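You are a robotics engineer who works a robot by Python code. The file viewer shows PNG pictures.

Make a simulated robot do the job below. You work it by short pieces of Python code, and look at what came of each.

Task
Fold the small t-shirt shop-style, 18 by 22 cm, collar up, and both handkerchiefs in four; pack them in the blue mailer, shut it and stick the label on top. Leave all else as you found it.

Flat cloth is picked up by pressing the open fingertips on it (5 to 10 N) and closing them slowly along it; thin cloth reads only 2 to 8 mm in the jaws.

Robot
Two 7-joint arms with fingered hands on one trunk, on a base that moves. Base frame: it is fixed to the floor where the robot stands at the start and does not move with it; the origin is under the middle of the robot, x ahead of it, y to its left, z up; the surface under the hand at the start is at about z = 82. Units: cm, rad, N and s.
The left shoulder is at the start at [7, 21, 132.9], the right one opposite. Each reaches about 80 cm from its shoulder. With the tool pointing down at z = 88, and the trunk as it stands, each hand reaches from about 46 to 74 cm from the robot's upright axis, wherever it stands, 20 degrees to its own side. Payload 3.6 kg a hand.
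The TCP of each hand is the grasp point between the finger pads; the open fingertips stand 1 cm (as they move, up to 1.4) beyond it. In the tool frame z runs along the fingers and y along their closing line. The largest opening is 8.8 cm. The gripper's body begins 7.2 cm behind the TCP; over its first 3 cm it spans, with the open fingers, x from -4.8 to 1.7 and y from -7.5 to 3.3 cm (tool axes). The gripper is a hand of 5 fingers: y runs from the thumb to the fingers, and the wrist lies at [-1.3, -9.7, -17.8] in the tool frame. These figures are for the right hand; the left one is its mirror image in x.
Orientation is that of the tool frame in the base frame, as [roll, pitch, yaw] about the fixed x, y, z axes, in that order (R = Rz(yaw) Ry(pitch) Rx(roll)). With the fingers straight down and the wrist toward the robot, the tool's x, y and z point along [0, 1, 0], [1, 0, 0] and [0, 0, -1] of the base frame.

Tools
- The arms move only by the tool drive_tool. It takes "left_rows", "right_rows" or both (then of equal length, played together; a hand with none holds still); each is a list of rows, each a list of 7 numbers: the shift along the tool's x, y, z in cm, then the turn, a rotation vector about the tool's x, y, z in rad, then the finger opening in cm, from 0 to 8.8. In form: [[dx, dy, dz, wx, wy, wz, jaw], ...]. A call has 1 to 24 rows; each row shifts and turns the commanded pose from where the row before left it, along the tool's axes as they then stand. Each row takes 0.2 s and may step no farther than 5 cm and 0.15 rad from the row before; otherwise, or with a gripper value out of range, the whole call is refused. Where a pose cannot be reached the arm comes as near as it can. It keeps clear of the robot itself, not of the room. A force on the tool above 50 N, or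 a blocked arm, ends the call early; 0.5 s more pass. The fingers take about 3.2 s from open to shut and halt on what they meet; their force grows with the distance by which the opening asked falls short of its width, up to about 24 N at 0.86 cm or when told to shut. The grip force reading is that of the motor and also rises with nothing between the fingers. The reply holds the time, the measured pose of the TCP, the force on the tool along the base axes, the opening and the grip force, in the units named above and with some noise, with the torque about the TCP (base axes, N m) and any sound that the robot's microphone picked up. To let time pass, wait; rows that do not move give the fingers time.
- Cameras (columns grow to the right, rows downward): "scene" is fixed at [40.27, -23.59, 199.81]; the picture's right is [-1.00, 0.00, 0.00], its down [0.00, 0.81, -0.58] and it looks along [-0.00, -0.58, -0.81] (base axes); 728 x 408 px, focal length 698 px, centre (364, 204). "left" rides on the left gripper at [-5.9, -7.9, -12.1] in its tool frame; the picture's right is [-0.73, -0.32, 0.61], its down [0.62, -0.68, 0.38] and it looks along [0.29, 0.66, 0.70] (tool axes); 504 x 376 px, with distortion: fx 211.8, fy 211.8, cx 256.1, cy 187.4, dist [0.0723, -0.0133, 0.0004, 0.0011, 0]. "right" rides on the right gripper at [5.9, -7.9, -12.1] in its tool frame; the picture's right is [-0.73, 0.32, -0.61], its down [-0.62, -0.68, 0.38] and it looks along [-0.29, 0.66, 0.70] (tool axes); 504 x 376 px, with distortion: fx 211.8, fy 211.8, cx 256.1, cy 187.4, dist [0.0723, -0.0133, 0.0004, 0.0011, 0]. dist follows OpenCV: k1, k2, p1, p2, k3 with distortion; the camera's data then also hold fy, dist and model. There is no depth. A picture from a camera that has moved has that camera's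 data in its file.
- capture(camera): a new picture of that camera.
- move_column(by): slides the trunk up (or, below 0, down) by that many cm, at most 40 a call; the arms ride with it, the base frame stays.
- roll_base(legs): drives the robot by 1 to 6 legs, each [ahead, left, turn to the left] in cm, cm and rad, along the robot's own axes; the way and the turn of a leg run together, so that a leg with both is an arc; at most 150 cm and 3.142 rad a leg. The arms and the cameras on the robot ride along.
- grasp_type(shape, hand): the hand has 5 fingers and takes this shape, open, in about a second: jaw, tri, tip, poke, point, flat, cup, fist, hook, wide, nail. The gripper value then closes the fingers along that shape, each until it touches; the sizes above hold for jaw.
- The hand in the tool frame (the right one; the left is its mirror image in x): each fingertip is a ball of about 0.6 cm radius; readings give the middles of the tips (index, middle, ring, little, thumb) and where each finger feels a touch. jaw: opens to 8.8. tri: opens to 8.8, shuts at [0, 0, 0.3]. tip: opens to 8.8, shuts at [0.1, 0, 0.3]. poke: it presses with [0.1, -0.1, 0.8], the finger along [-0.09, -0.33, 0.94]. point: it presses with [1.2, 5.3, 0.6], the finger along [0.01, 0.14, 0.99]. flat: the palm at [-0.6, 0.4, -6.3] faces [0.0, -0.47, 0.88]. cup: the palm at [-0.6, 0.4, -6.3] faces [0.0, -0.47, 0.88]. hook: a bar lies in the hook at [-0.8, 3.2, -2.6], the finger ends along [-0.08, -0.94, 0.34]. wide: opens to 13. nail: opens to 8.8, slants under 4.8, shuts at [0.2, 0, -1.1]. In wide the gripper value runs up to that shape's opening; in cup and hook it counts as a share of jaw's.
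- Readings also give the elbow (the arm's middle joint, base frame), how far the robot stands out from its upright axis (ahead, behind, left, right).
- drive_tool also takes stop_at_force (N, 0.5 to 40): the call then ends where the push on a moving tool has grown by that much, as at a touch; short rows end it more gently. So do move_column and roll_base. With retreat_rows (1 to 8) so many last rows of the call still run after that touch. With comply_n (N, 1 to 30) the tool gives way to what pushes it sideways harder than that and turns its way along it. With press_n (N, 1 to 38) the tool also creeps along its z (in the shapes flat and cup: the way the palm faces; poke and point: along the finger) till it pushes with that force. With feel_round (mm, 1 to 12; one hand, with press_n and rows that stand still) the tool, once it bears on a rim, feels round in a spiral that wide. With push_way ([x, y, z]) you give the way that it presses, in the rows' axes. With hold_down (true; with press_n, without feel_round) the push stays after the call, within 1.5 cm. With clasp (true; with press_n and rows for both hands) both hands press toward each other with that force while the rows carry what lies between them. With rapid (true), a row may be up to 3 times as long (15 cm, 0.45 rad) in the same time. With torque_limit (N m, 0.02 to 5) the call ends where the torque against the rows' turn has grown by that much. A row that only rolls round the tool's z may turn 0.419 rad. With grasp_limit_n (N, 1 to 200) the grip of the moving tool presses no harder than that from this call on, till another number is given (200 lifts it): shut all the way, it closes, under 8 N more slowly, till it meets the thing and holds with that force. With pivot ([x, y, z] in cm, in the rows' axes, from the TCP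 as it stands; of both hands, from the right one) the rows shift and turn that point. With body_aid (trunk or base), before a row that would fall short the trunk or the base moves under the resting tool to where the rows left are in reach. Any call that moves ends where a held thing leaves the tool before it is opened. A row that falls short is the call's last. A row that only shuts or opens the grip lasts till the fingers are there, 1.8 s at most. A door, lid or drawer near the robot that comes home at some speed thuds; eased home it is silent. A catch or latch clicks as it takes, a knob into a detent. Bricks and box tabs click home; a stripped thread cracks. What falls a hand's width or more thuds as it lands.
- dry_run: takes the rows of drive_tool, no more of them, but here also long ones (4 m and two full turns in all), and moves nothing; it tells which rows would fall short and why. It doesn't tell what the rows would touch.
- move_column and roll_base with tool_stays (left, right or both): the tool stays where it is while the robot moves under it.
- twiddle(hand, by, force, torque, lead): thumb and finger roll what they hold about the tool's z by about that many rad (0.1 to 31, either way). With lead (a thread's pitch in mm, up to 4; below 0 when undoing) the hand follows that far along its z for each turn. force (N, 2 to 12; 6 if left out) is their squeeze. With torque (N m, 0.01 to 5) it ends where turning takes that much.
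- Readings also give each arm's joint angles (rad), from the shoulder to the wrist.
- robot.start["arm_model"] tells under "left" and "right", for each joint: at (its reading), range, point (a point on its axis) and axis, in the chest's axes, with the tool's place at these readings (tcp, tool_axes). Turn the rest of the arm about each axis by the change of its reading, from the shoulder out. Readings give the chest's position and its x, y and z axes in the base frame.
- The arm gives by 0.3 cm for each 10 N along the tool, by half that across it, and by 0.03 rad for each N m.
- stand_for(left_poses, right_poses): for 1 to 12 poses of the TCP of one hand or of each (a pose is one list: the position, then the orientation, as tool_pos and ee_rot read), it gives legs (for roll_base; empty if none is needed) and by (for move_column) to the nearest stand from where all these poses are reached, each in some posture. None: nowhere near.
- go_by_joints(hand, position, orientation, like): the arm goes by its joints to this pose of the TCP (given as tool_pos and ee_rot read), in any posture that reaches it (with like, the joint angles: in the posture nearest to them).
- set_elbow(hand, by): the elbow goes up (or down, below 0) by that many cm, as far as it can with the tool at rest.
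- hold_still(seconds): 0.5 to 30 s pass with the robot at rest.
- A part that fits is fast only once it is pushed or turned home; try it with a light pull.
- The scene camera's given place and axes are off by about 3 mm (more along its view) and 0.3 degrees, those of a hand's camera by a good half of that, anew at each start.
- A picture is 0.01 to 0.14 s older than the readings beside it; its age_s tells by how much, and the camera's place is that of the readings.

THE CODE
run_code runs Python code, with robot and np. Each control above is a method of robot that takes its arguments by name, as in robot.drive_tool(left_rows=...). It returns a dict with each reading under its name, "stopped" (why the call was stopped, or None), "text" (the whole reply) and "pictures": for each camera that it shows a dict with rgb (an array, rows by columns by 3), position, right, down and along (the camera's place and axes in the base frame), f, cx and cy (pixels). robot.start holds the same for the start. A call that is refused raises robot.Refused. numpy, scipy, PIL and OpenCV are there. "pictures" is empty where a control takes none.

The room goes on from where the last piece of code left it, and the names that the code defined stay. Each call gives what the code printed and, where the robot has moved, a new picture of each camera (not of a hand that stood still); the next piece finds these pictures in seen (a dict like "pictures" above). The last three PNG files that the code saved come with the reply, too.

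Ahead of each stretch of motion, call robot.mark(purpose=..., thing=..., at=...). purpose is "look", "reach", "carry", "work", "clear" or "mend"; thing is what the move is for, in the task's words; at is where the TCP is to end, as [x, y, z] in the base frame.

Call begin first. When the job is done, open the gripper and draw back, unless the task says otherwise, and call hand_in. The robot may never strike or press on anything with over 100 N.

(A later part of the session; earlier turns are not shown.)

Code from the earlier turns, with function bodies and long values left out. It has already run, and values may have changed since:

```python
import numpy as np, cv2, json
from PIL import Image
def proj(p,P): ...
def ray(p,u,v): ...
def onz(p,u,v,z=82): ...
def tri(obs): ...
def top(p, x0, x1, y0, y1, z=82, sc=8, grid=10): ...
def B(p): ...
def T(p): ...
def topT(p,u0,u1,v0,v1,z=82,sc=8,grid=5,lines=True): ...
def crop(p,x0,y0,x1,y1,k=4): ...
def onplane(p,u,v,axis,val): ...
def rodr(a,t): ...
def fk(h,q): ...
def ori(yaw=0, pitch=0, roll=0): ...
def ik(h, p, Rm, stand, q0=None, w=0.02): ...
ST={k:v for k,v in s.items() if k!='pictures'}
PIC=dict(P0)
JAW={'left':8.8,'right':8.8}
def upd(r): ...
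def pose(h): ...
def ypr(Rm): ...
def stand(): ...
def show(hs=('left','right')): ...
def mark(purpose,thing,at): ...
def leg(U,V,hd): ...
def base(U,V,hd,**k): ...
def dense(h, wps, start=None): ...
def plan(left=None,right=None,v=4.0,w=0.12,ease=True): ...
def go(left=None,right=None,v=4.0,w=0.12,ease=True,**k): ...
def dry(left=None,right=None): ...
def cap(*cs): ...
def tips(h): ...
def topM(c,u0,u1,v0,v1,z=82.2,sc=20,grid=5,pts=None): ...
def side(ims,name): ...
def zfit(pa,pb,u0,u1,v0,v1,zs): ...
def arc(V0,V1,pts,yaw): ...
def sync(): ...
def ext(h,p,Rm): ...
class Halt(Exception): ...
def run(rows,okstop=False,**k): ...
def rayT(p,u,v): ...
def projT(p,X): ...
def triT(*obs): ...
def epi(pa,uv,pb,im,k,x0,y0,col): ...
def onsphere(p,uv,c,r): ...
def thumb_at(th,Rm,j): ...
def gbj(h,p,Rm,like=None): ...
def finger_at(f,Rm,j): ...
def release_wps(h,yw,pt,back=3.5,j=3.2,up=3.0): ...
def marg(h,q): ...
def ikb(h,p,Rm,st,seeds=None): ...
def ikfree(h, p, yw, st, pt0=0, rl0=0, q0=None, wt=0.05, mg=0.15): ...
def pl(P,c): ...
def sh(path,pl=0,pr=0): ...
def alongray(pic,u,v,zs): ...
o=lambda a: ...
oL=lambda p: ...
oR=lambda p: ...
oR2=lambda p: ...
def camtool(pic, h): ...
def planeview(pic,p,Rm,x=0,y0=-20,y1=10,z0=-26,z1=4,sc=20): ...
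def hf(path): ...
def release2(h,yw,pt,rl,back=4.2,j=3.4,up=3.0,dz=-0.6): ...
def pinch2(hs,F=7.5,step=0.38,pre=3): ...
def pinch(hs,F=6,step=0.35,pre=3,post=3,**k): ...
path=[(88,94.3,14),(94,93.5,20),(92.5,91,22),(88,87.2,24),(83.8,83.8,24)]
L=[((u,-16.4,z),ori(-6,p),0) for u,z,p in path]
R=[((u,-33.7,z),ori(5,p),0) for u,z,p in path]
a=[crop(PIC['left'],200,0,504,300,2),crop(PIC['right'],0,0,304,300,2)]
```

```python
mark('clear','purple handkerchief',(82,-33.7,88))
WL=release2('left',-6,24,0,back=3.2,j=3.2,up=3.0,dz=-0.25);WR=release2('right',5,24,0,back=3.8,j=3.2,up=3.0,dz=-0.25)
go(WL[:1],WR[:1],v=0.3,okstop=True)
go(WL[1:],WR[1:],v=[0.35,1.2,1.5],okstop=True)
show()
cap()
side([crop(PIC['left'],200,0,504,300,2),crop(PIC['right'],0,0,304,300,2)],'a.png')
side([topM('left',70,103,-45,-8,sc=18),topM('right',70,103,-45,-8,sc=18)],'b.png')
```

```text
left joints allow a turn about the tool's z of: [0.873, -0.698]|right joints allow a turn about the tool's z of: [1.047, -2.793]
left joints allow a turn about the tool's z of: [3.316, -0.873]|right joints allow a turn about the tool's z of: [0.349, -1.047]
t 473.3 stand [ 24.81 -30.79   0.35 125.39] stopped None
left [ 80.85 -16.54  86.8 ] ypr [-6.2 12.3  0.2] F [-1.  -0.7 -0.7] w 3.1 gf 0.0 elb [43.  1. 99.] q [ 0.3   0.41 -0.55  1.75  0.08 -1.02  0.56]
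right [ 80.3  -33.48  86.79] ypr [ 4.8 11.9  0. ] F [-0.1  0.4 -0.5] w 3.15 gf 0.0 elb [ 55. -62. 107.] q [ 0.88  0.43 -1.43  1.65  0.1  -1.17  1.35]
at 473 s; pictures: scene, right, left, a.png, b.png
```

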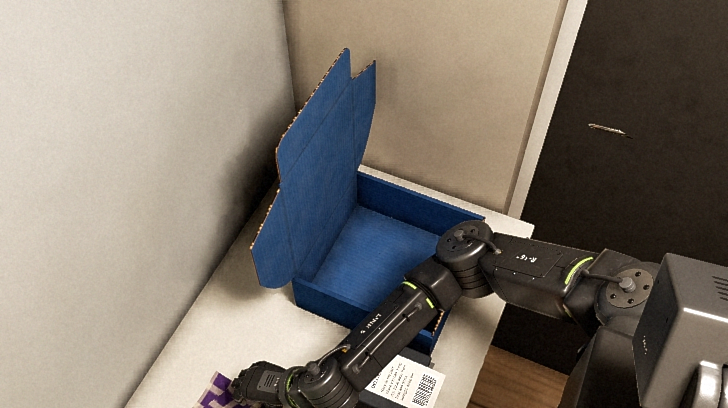

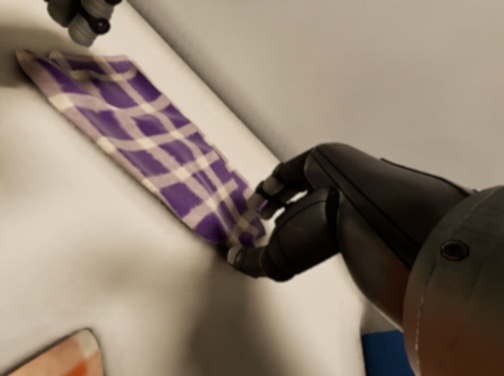

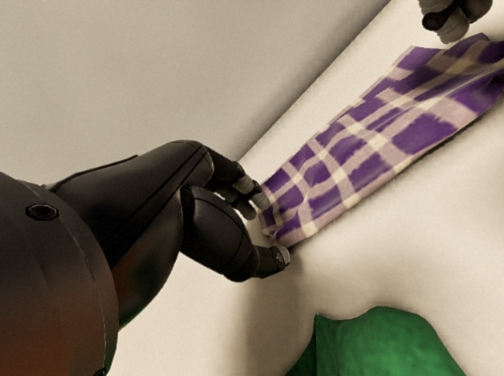

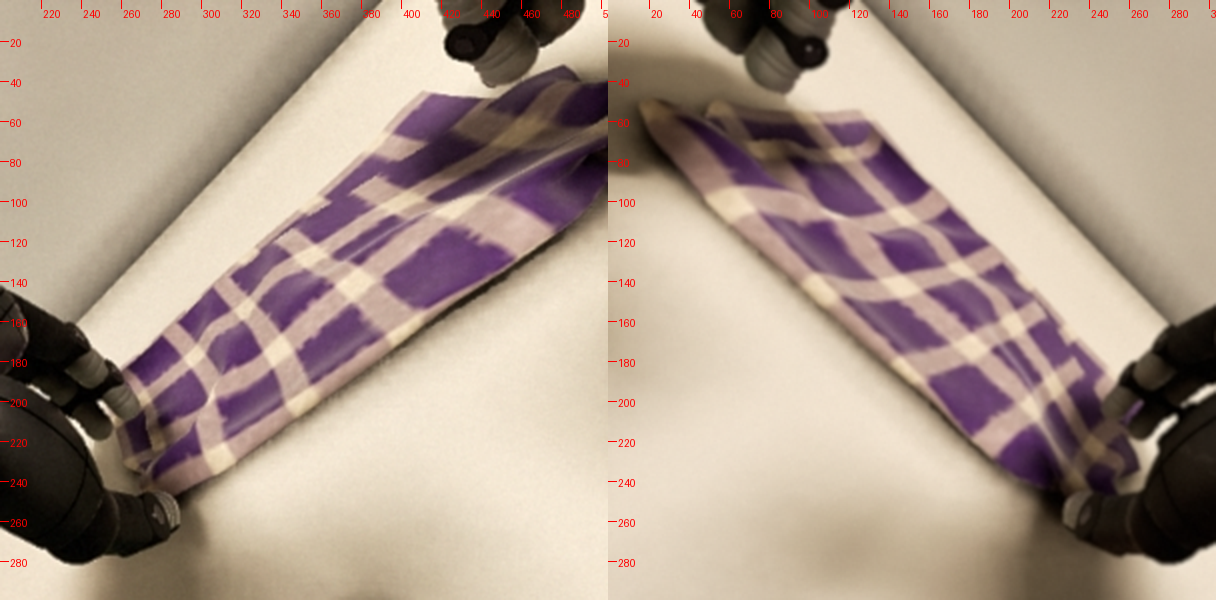

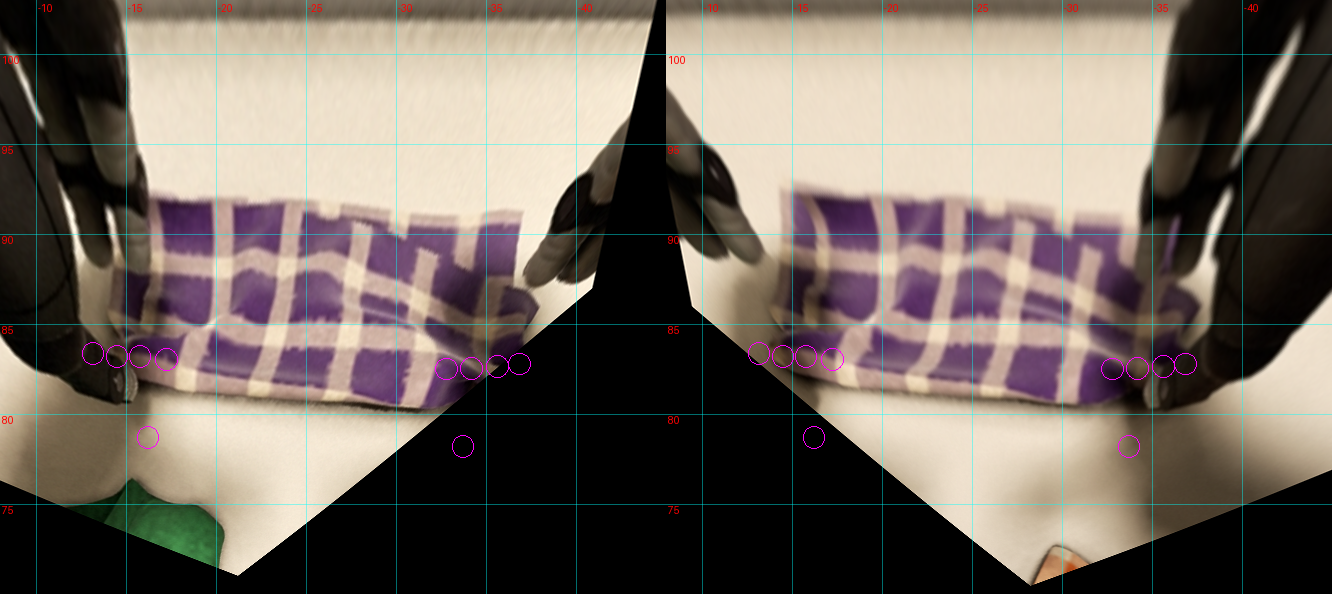

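```python
def br(im,g=0.7): return Image.fromarray((255*(np.asarray(im)/255.)**g).astype(np.uint8))
side([br(crop(PIC['left'],360,20,504,170,6)),br(crop(PIC['right'],150,140,290,270,6))],'a.png')
side([br(crop(PIC['scene'],170,350,290,408,8))],'b.png')
print(triT((PIC['left'],482,32),(PIC['right'],265,234)))
```

```text
(array([ 85.17, -37.22,  82.87]), [0.02, 0.02])
at 473 s; pictures: a.png, b.png
```

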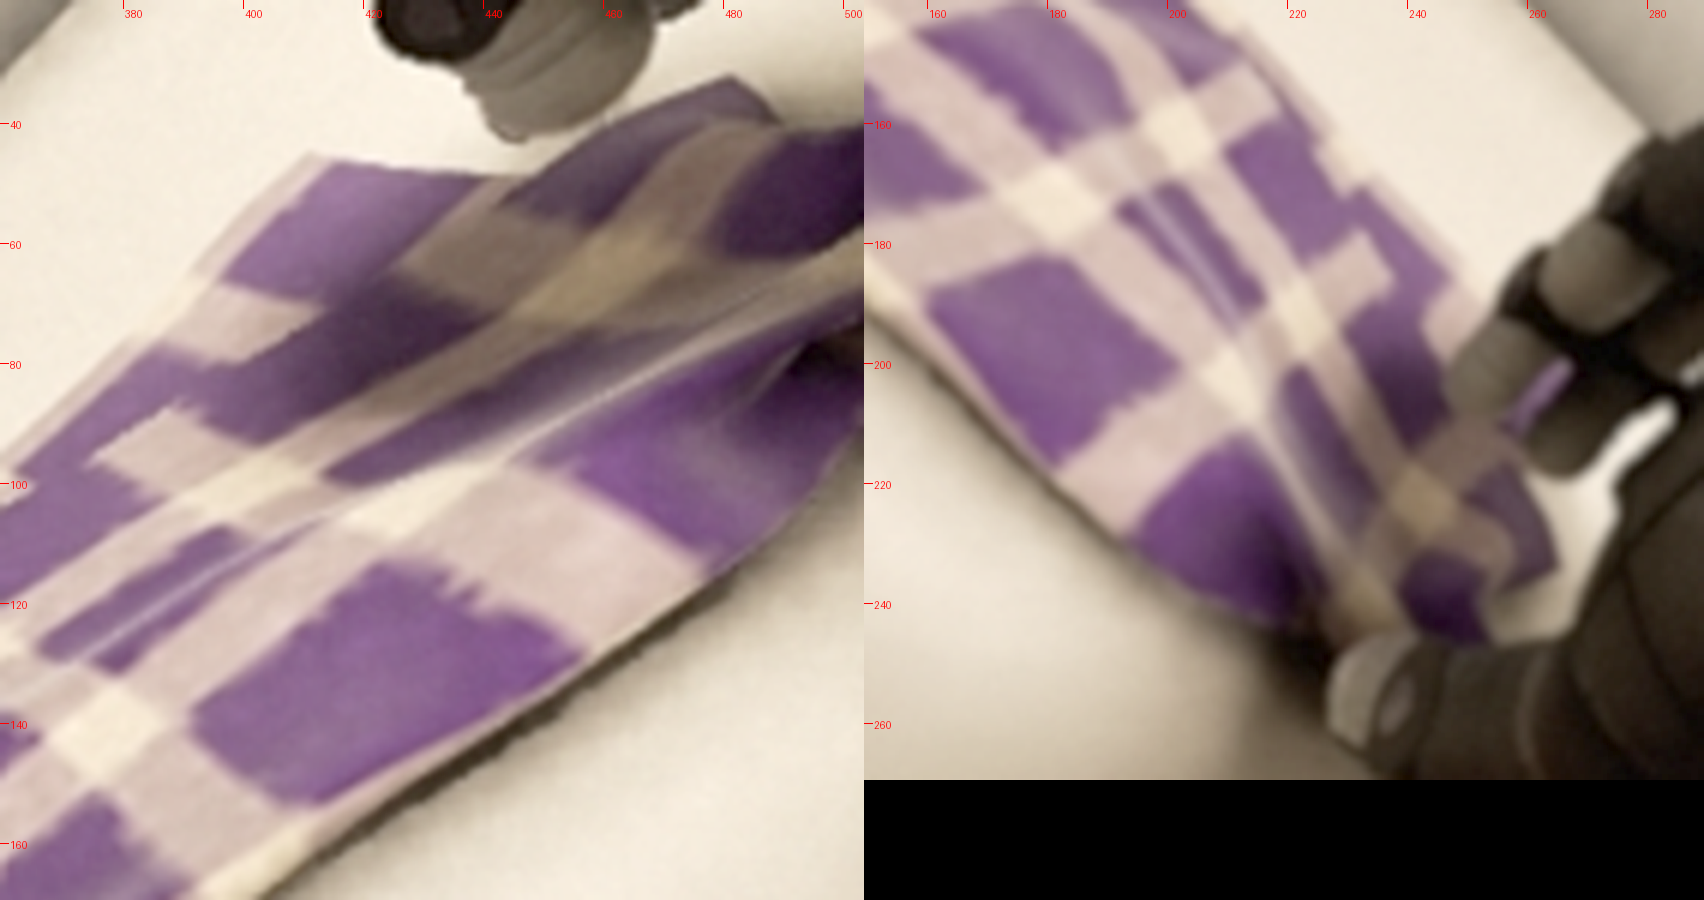

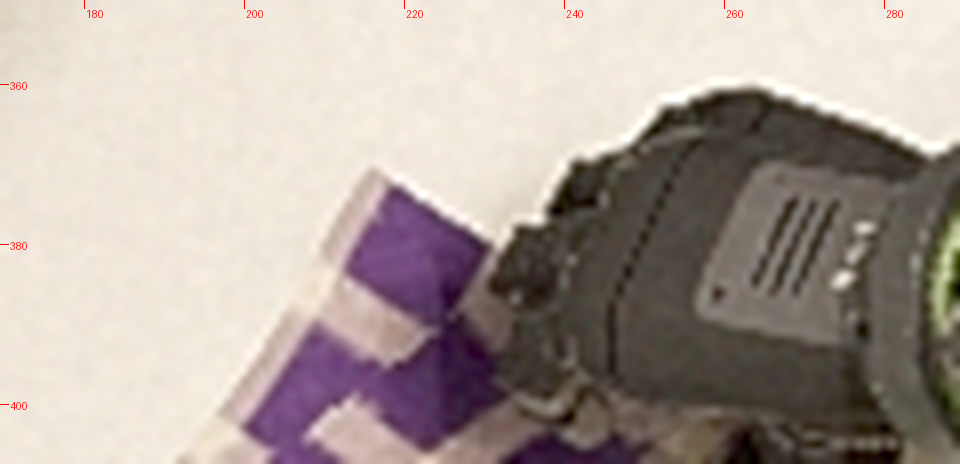

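```python
mark('mend','purple handkerchief',(85.9,-33.7,83.1))
L=[((81,-13,90),ori(-20,6),3.2),((82,-9.5,92),ori(-35,3),3.2)]
R=[((83,-33.6,85.8),ori(2,3),2.8),((83.6,-33.7,83.5),ori(0,0),2.8)]
go(L,R,v=[3,2.5],w=0.14)
rows=[[0,0,0,0,0,0,2.8]]*3+[[0,0.21,0,0,0,0,round(2.8+0.42*(i+1),2)] for i in range(11)]+[[0,0,0,0,0,0,7.42]]
r=run({'right_rows':rows},press_n=5.5,okstop=True);show(['right'])
cap()
side([br(crop(PIC['left'],280,0,504,200,4)),br(crop(PIC['right'],100,100,330,330,3))],'a.png')
side([topM('left',70,103,-45,-8,sc=18),topM('right',70,103,-45,-8,sc=18)],'b.png')
```

```text
left joints allow a turn about the tool's z of: [1.222, -0.873]|right joints allow a turn about the tool's z of: [1.222, -0.873]
right joints allow a turn about the tool's z of: [1.047, -1.396]
t 478.4 stand [ 24.81 -30.79   0.35 125.4 ] stopped None
right [ 85.88 -33.58  83.08] ypr [ 0.4 -0.   0.1] F [-1.6  0.5  7.8] w 7.15 gf 4.7 elb [ 57. -56. 108.] q [ 0.94  0.24 -1.36  1.17  0.4  -1.04  1.14]
at 479 s; pictures: scene, right, left, a.png, b.png
```

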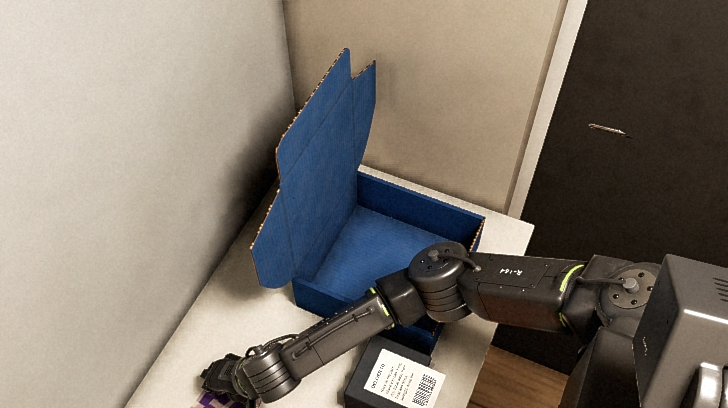

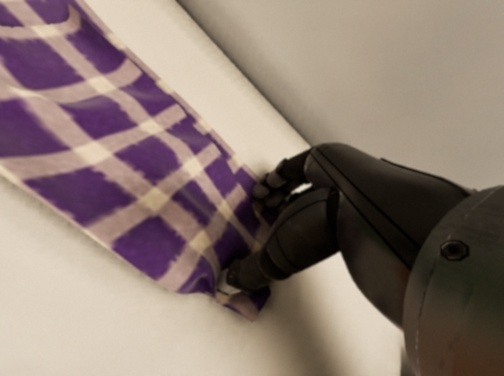

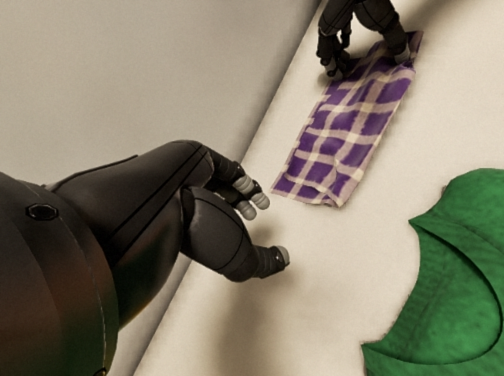

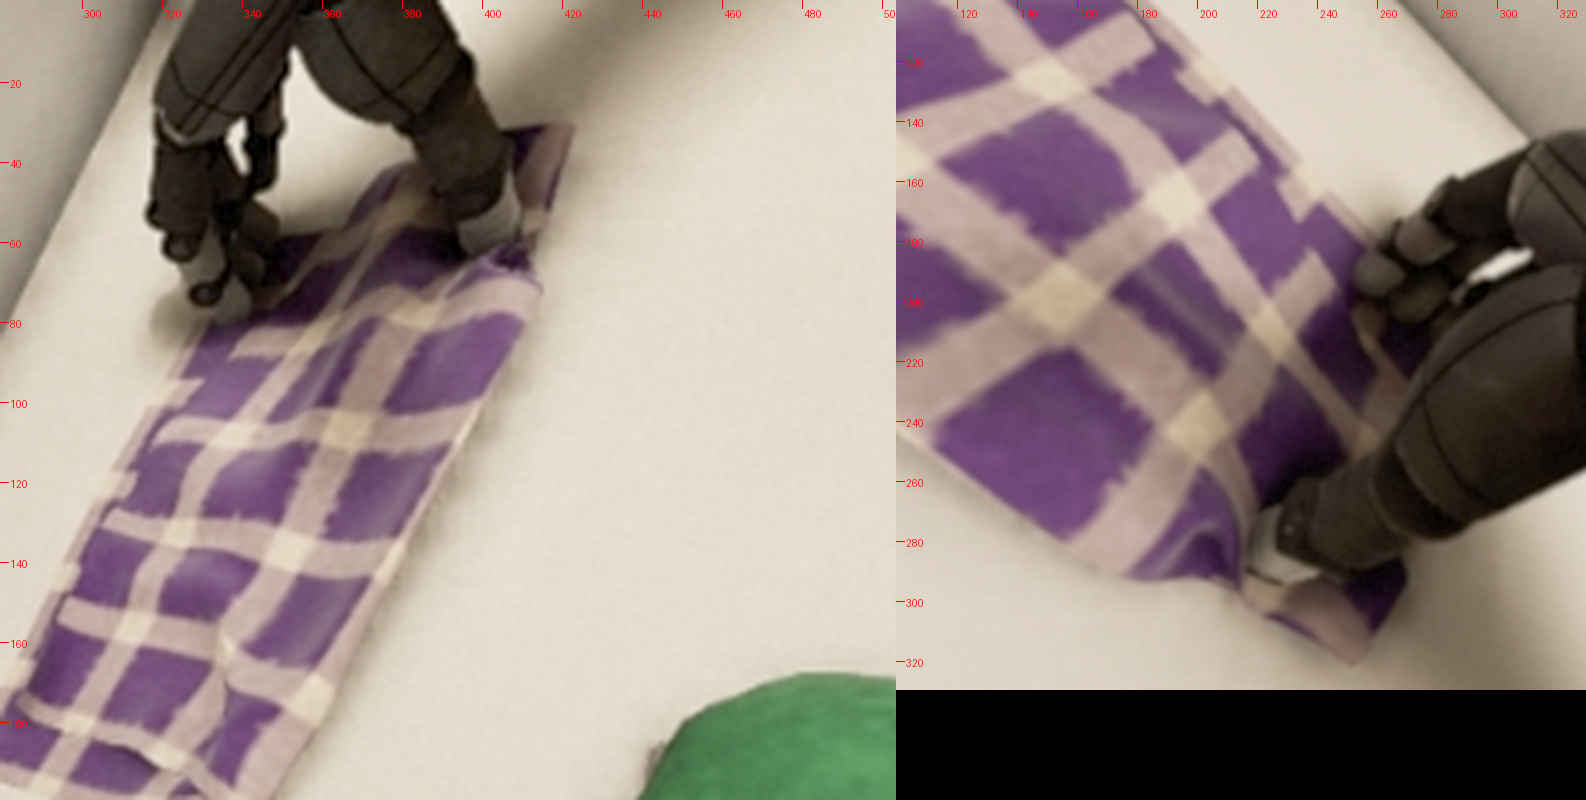

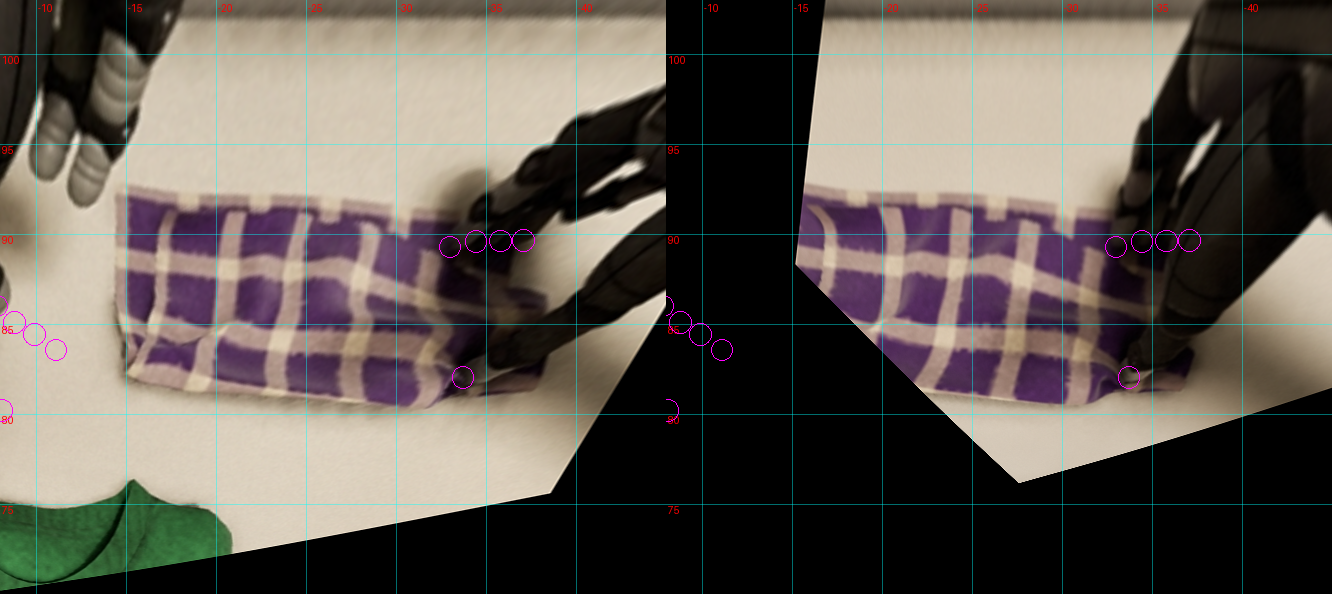

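```python
th=np.array([81.3,-30.3,82.85])
def tw(yw,j,dz=0,pt=0.0): return (thumb_at(th+[0,0,dz],ori(yw,pt),j),ori(yw,pt),j)
p,Rm=pose('right')
R=[(p+[0,0,1.6],ori(0,0),7.2),tw(-40,5.2,2.2),tw(-42,5.0,0.45)]
dry(right=R+[tw(-26,7.9)])
mark('mend','purple handkerchief',tw(-26,7.9)[0])
go(right=R,v=[1.5,2,1.2],w=0.13,okstop=True)
cap('left');a=br(crop(PIC['left'],280,0,504,200,3))
r=run({'right_rows':[[0,0,0,0,0,0,5.0]]*3},press_n=5,okstop=True)
th[2]=(pose('right')[0]-thumb_at([0,0,0],pose('right')[1],5.0))[2]
go(right=[tw(-36,5.8),tw(-31,6.8),tw(-26,7.9),tw(-26,7.9)],v=0.2,w=0.035,press_n=5,okstop=True);show(['right'])
cap()
side([a,br(crop(PIC['left'],280,0,504,200,3))],'a.png')
side([topM('left',70,103,-45,-8,sc=18),topM('right',70,103,-45,-8,sc=18)],'b.png')
```

```text
every row is in reach
right fingertips at the last pose, as now bent (base frame): [[66.4, -68.0, 82.3], [65.3, -68.9, 82.4], [64.1, -69.6, 82.7], [63.1, -70.5, 83.7], [61.2, -62.6, 82.3]]
right joints allow a turn about the tool's z of: [0.349, -1.396]
right joints allow a turn about the tool's z of: [0.349, -1.396]
right joints allow a turn about the tool's z of: [0.524, -1.047]
t 485.4 stand [ 24.81 -30.79   0.35 125.33] stopped None
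right [ 85.38 -32.36  82.94] ypr [-26.5   0.4  -0. ] F [ 0.5 -1.5  4.8] w 7.85 gf 0.2 elb [ 61. -51. 114.] q [ 1.22  0.05 -1.88  1.02  0.7  -1.19  1.83]
at 486 s; pictures: scene, right, a.png, b.png
```

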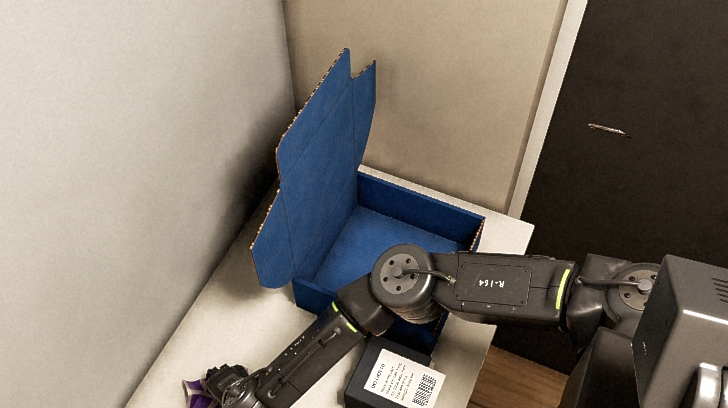

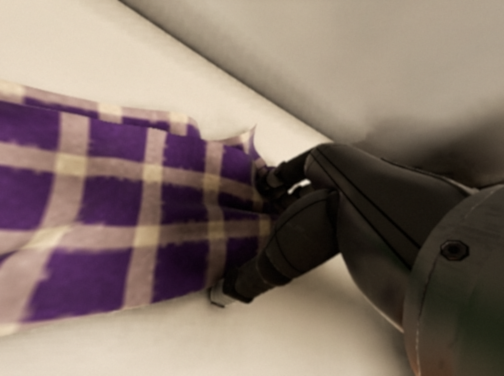

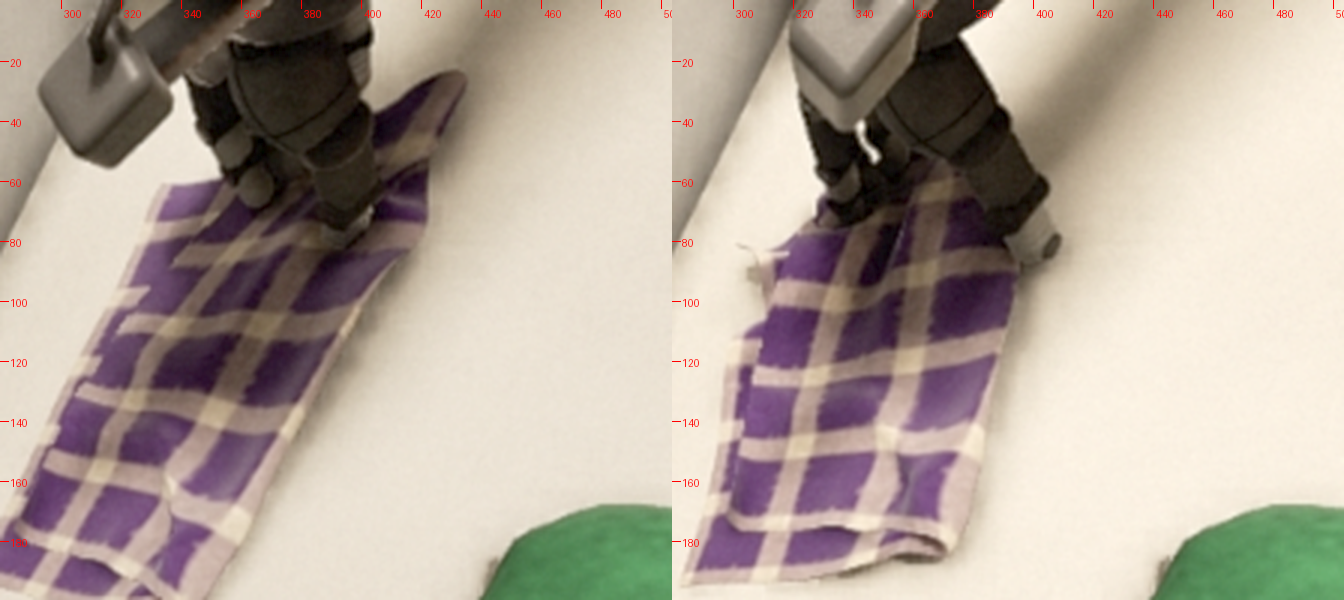

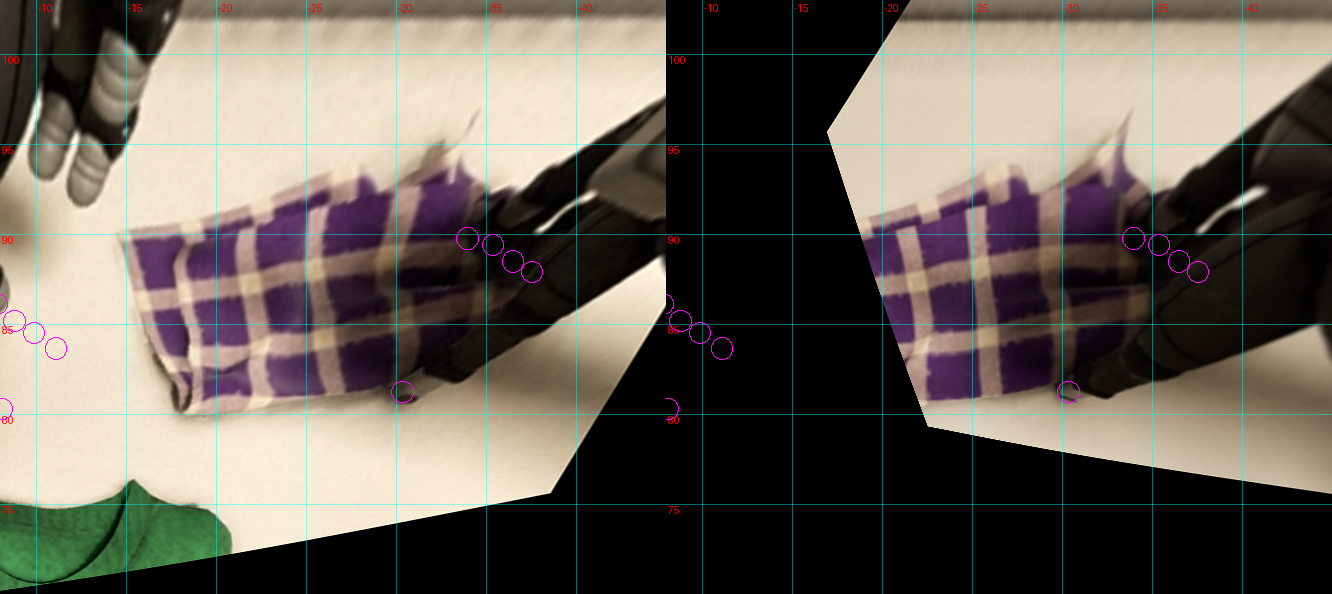

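```python
mark('reach','purple handkerchief',(85.5,-27,83.1))
p,Rm=pose('right')
R=[(p+[0,0,2.5],ori(-24,1),7.5),((82,-33,89),ori(15,3),6.2),((80.5,-33,90),ori(48,3),5.8)]
dry(right=R)
go(right=R,v=[1.8,3,3],w=0.14,okstop=True);show(['right'])
cap()
side([br(crop(PIC['left'],260,0,484,220,4)),br(crop(PIC['right'],60,60,330,330,3))],'a.png')
side([topM('left',70,103,-45,-8,sc=18,z=82.5),topM('right',70,103,-45,-8,sc=18,z=82.5)],'b.png')
```

```text
every row is in reach
right fingertips at the last pose, as now bent (base frame): [[63.0, -61.8, 89.7], [63.6, -63.0, 89.8], [64.1, -64.3, 90.1], [64.5, -65.6, 91.5], [54.8, -65.8, 89.4]]
right joints allow a turn about the tool's z of: [2.443, 0.0]
t 488.8 stand [ 24.81 -30.79   0.35 125.36] stopped None
right [ 80.59 -33.04  89.9 ] ypr [48.2  2.8  0.6] F [ 0.7 -0.2 -0.4] w 5.83 gf 0.1 elb [ 61. -62. 124.] q [ 1.6   0.41 -2.21  1.54  1.04 -0.3   0.78]
at 489 s; pictures: scene, right, a.png, b.png
```

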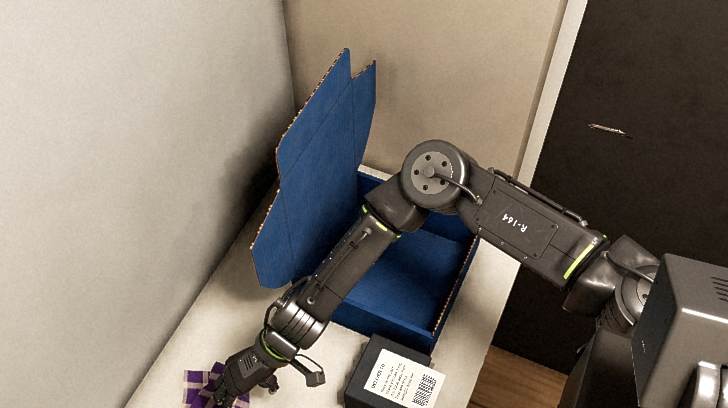

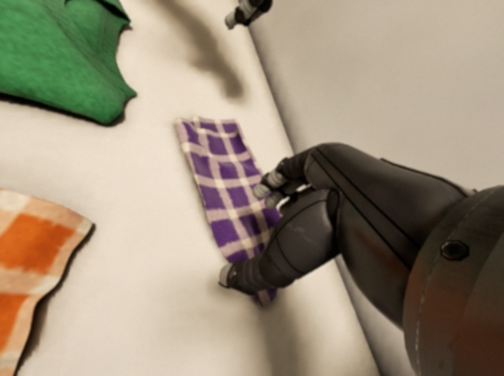

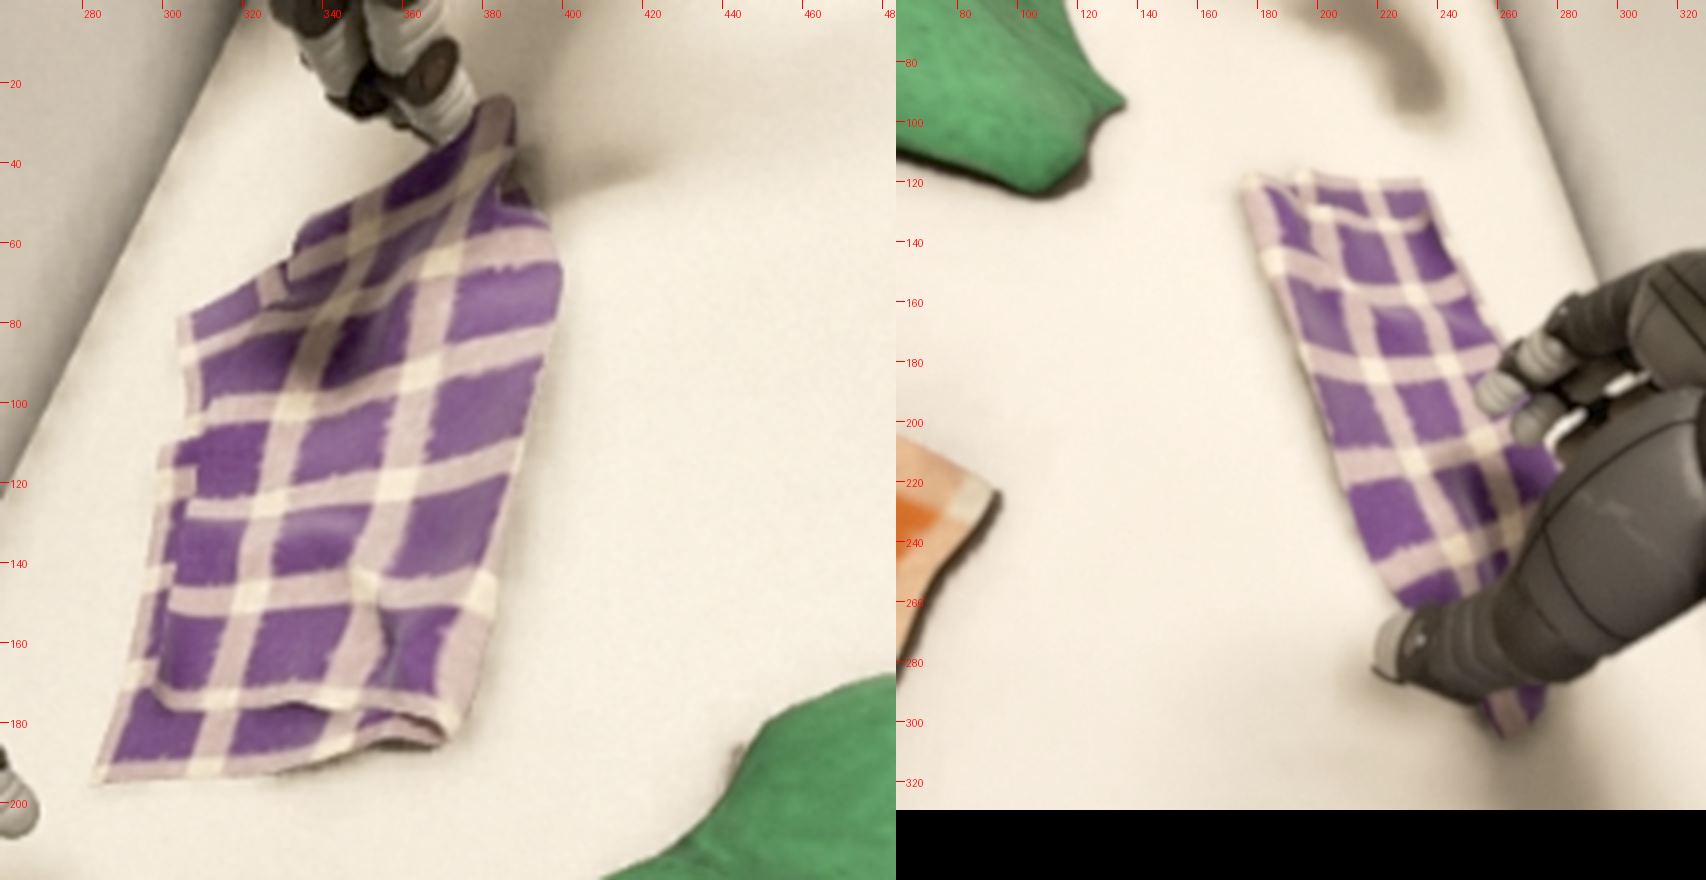

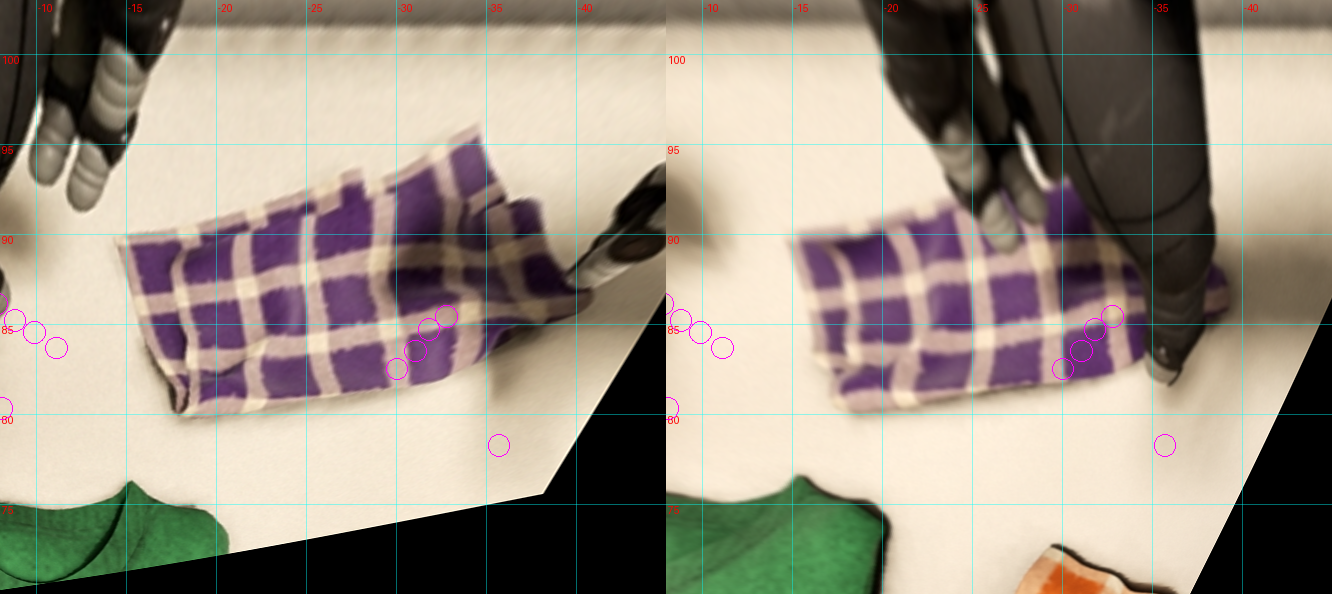

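```python
mark('mend','purple handkerchief',(88.7,-35.4,83.0))
R=[((86.5,-34.5,87),ori(18,1),3.8),((88.7,-35.4,85),ori(10,0),3.4),((88.7,-35.4,83.5),ori(10,-0.2),3.4)]
dry(right=R)
go(right=R,v=[3,2.5,1.4],w=0.14);show(['right'])
r=pinch(['right'],F=6,grasp_limit_n=11)
cap()
side([br(crop(PIC['left'],260,0,484,220,4)),br(crop(PIC['right'],60,60,330,330,3))],'a.png')
side([topM('left',70,103,-45,-8,sc=18,z=82.5),topM('right',70,103,-45,-8,sc=18,z=82.5)],'b.png')
```

```text
every row is in reach
right fingertips at the last pose, as now bent (base frame): [[68.9, -70.0, 83.2], [68.4, -71.3, 83.2], [68.3, -72.7, 83.5], [67.8, -73.8, 84.5], [61.9, -68.6, 83.2]]
right joints allow a turn about the tool's z of: [1.047, -0.349]
t 490.8 stand [ 24.81 -30.79   0.35 125.38] stopped None
right [ 88.7  -35.37  83.52] ypr [ 9.9 -0.1 -0.1] F [0.4 0.2 0.1] w 3.39 gf 0.0 elb [ 61. -56. 117.] q [ 1.32  0.23 -2.    1.07  0.85 -0.65  1.24]
right joints allow a turn about the tool's z of: [1.047, -0.349]
t 495.0 stand [ 24.81 -30.79   0.35 125.38] stopped None
right [ 88.75 -35.28  82.98] ypr [ 9.9  0.1 -0.1] F [-0.2 -0.8  7. ] w 0.86 gf 11.4 elb [ 61. -56. 116.] q [ 1.3   0.21 -2.    1.04  0.84 -0.64  1.23]
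[[0.48, 0.79, 0.2], [-0.86, 0.91, 0.17], [-2.35, 0.51, 0.04], [-3.58, 0.72, -0.95], [0.09, -0.31, 0.04]]
at 495 s; pictures: scene, right, a.png, b.png
```

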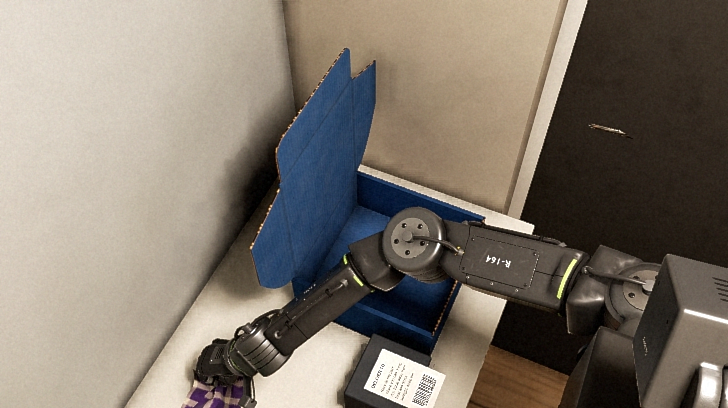

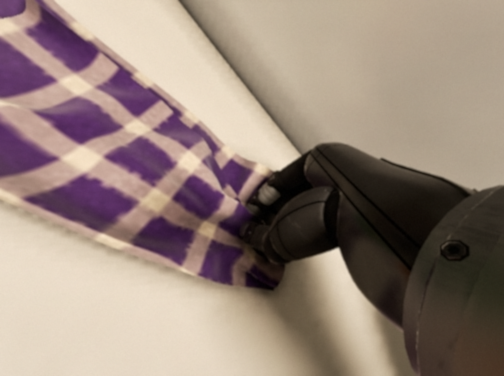

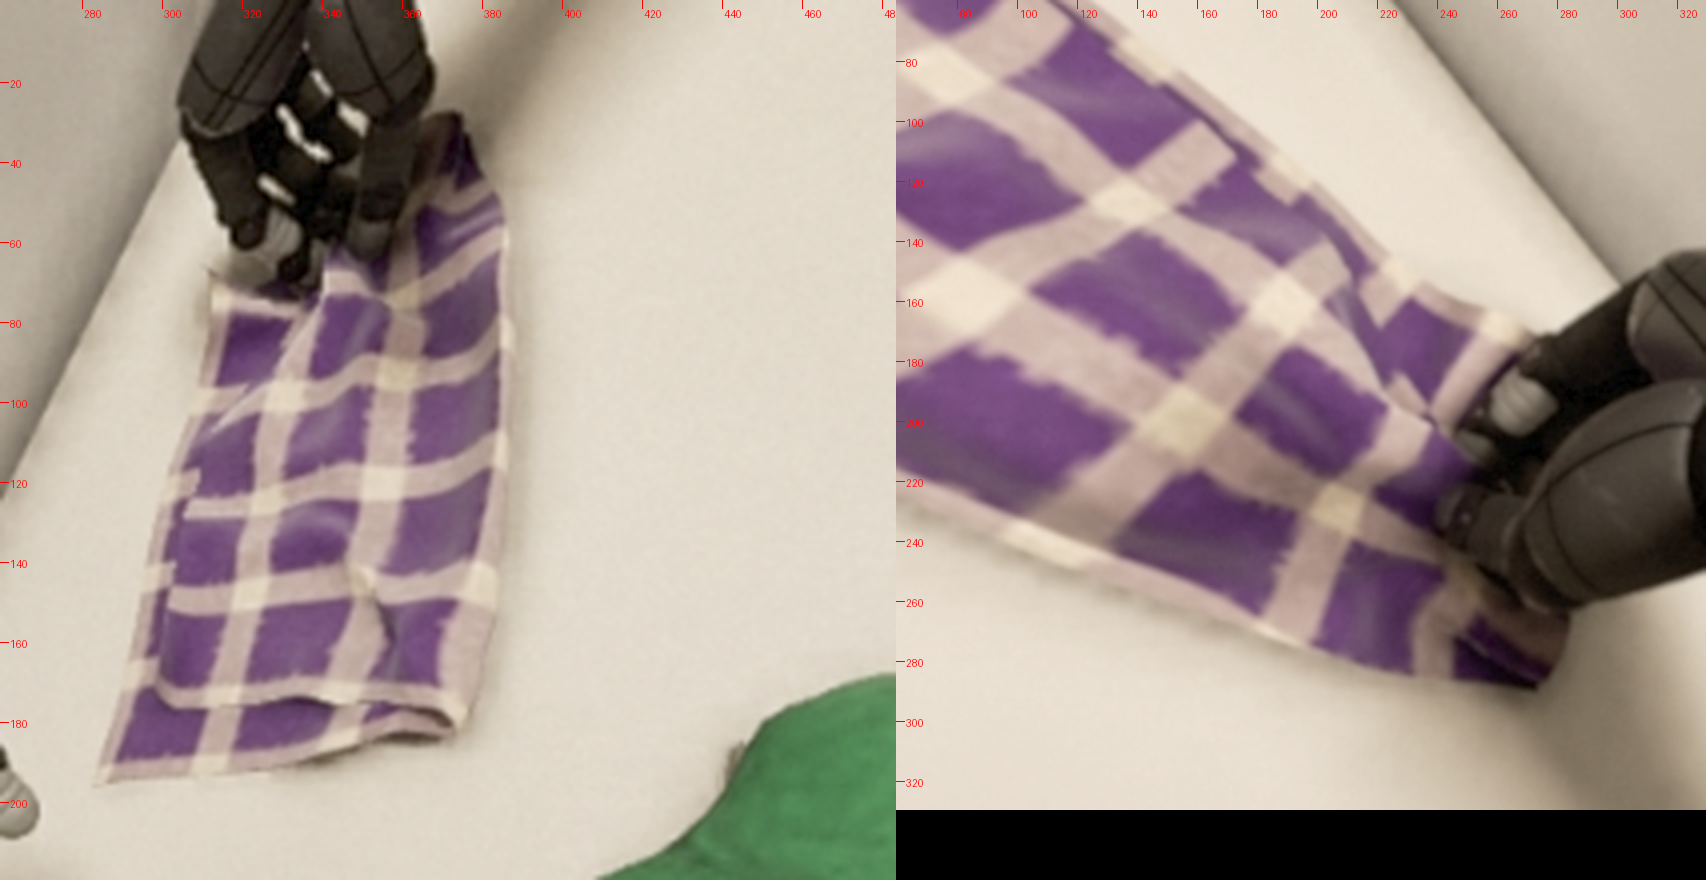

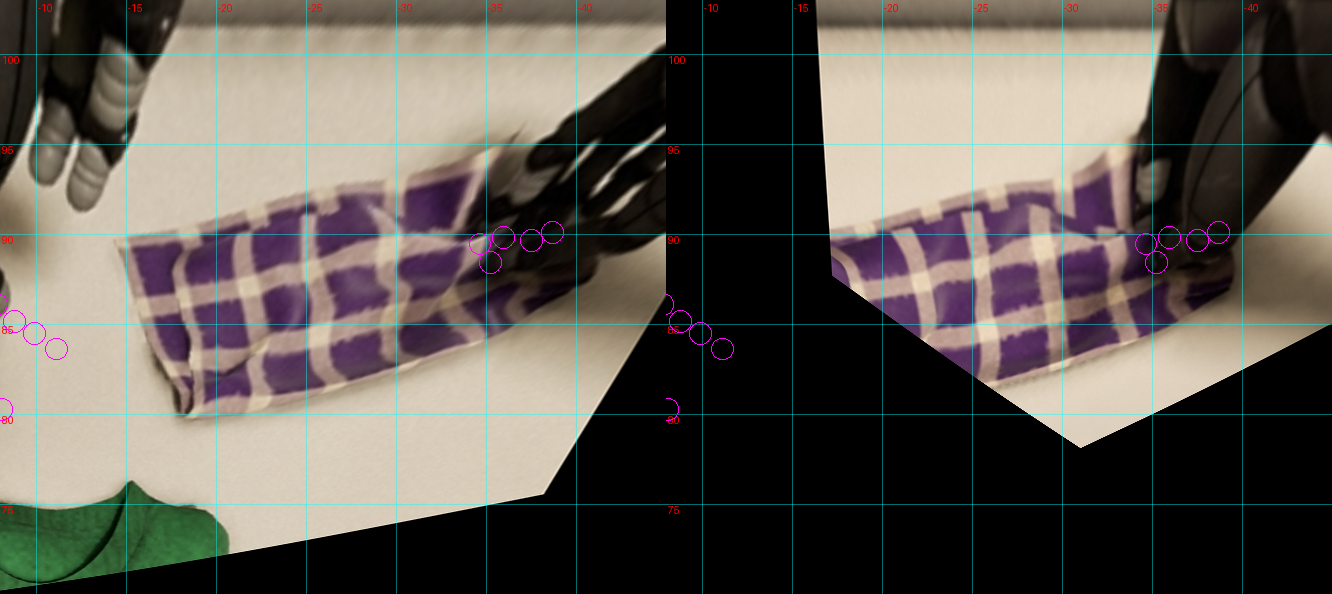

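```python
go(right=[((89.2,-35.1,84.8),ori(11,0),0),((90.6,-34.3,85.6),ori(13,0),0)],v=1.0,okstop=True);show(['right'])
cap()
side([br(crop(PIC['left'],260,0,484,220,4)),br(crop(PIC['right'],60,60,330,330,3))],'a.png')
side([topM('left',70,103,-45,-8,sc=18,z=82.5),topM('right',70,103,-45,-8,sc=18,z=82.5)],'b.png')
```

```text
right joints allow a turn about the tool's z of: [0.873, -0.175]
t 496.6 stand [ 24.81 -30.79   0.35 125.38] stopped None
right [ 90.57 -34.34  85.36] ypr [12.8 -0.2  0.1] F [-0.2 -0.5 -0.7] w 0.68 gf 11.0 elb [ 62. -55. 117.] q [ 1.33  0.18 -1.98  0.97  0.99 -0.61  1.04]
at 497 s; pictures: scene, right, a.png, b.png
```

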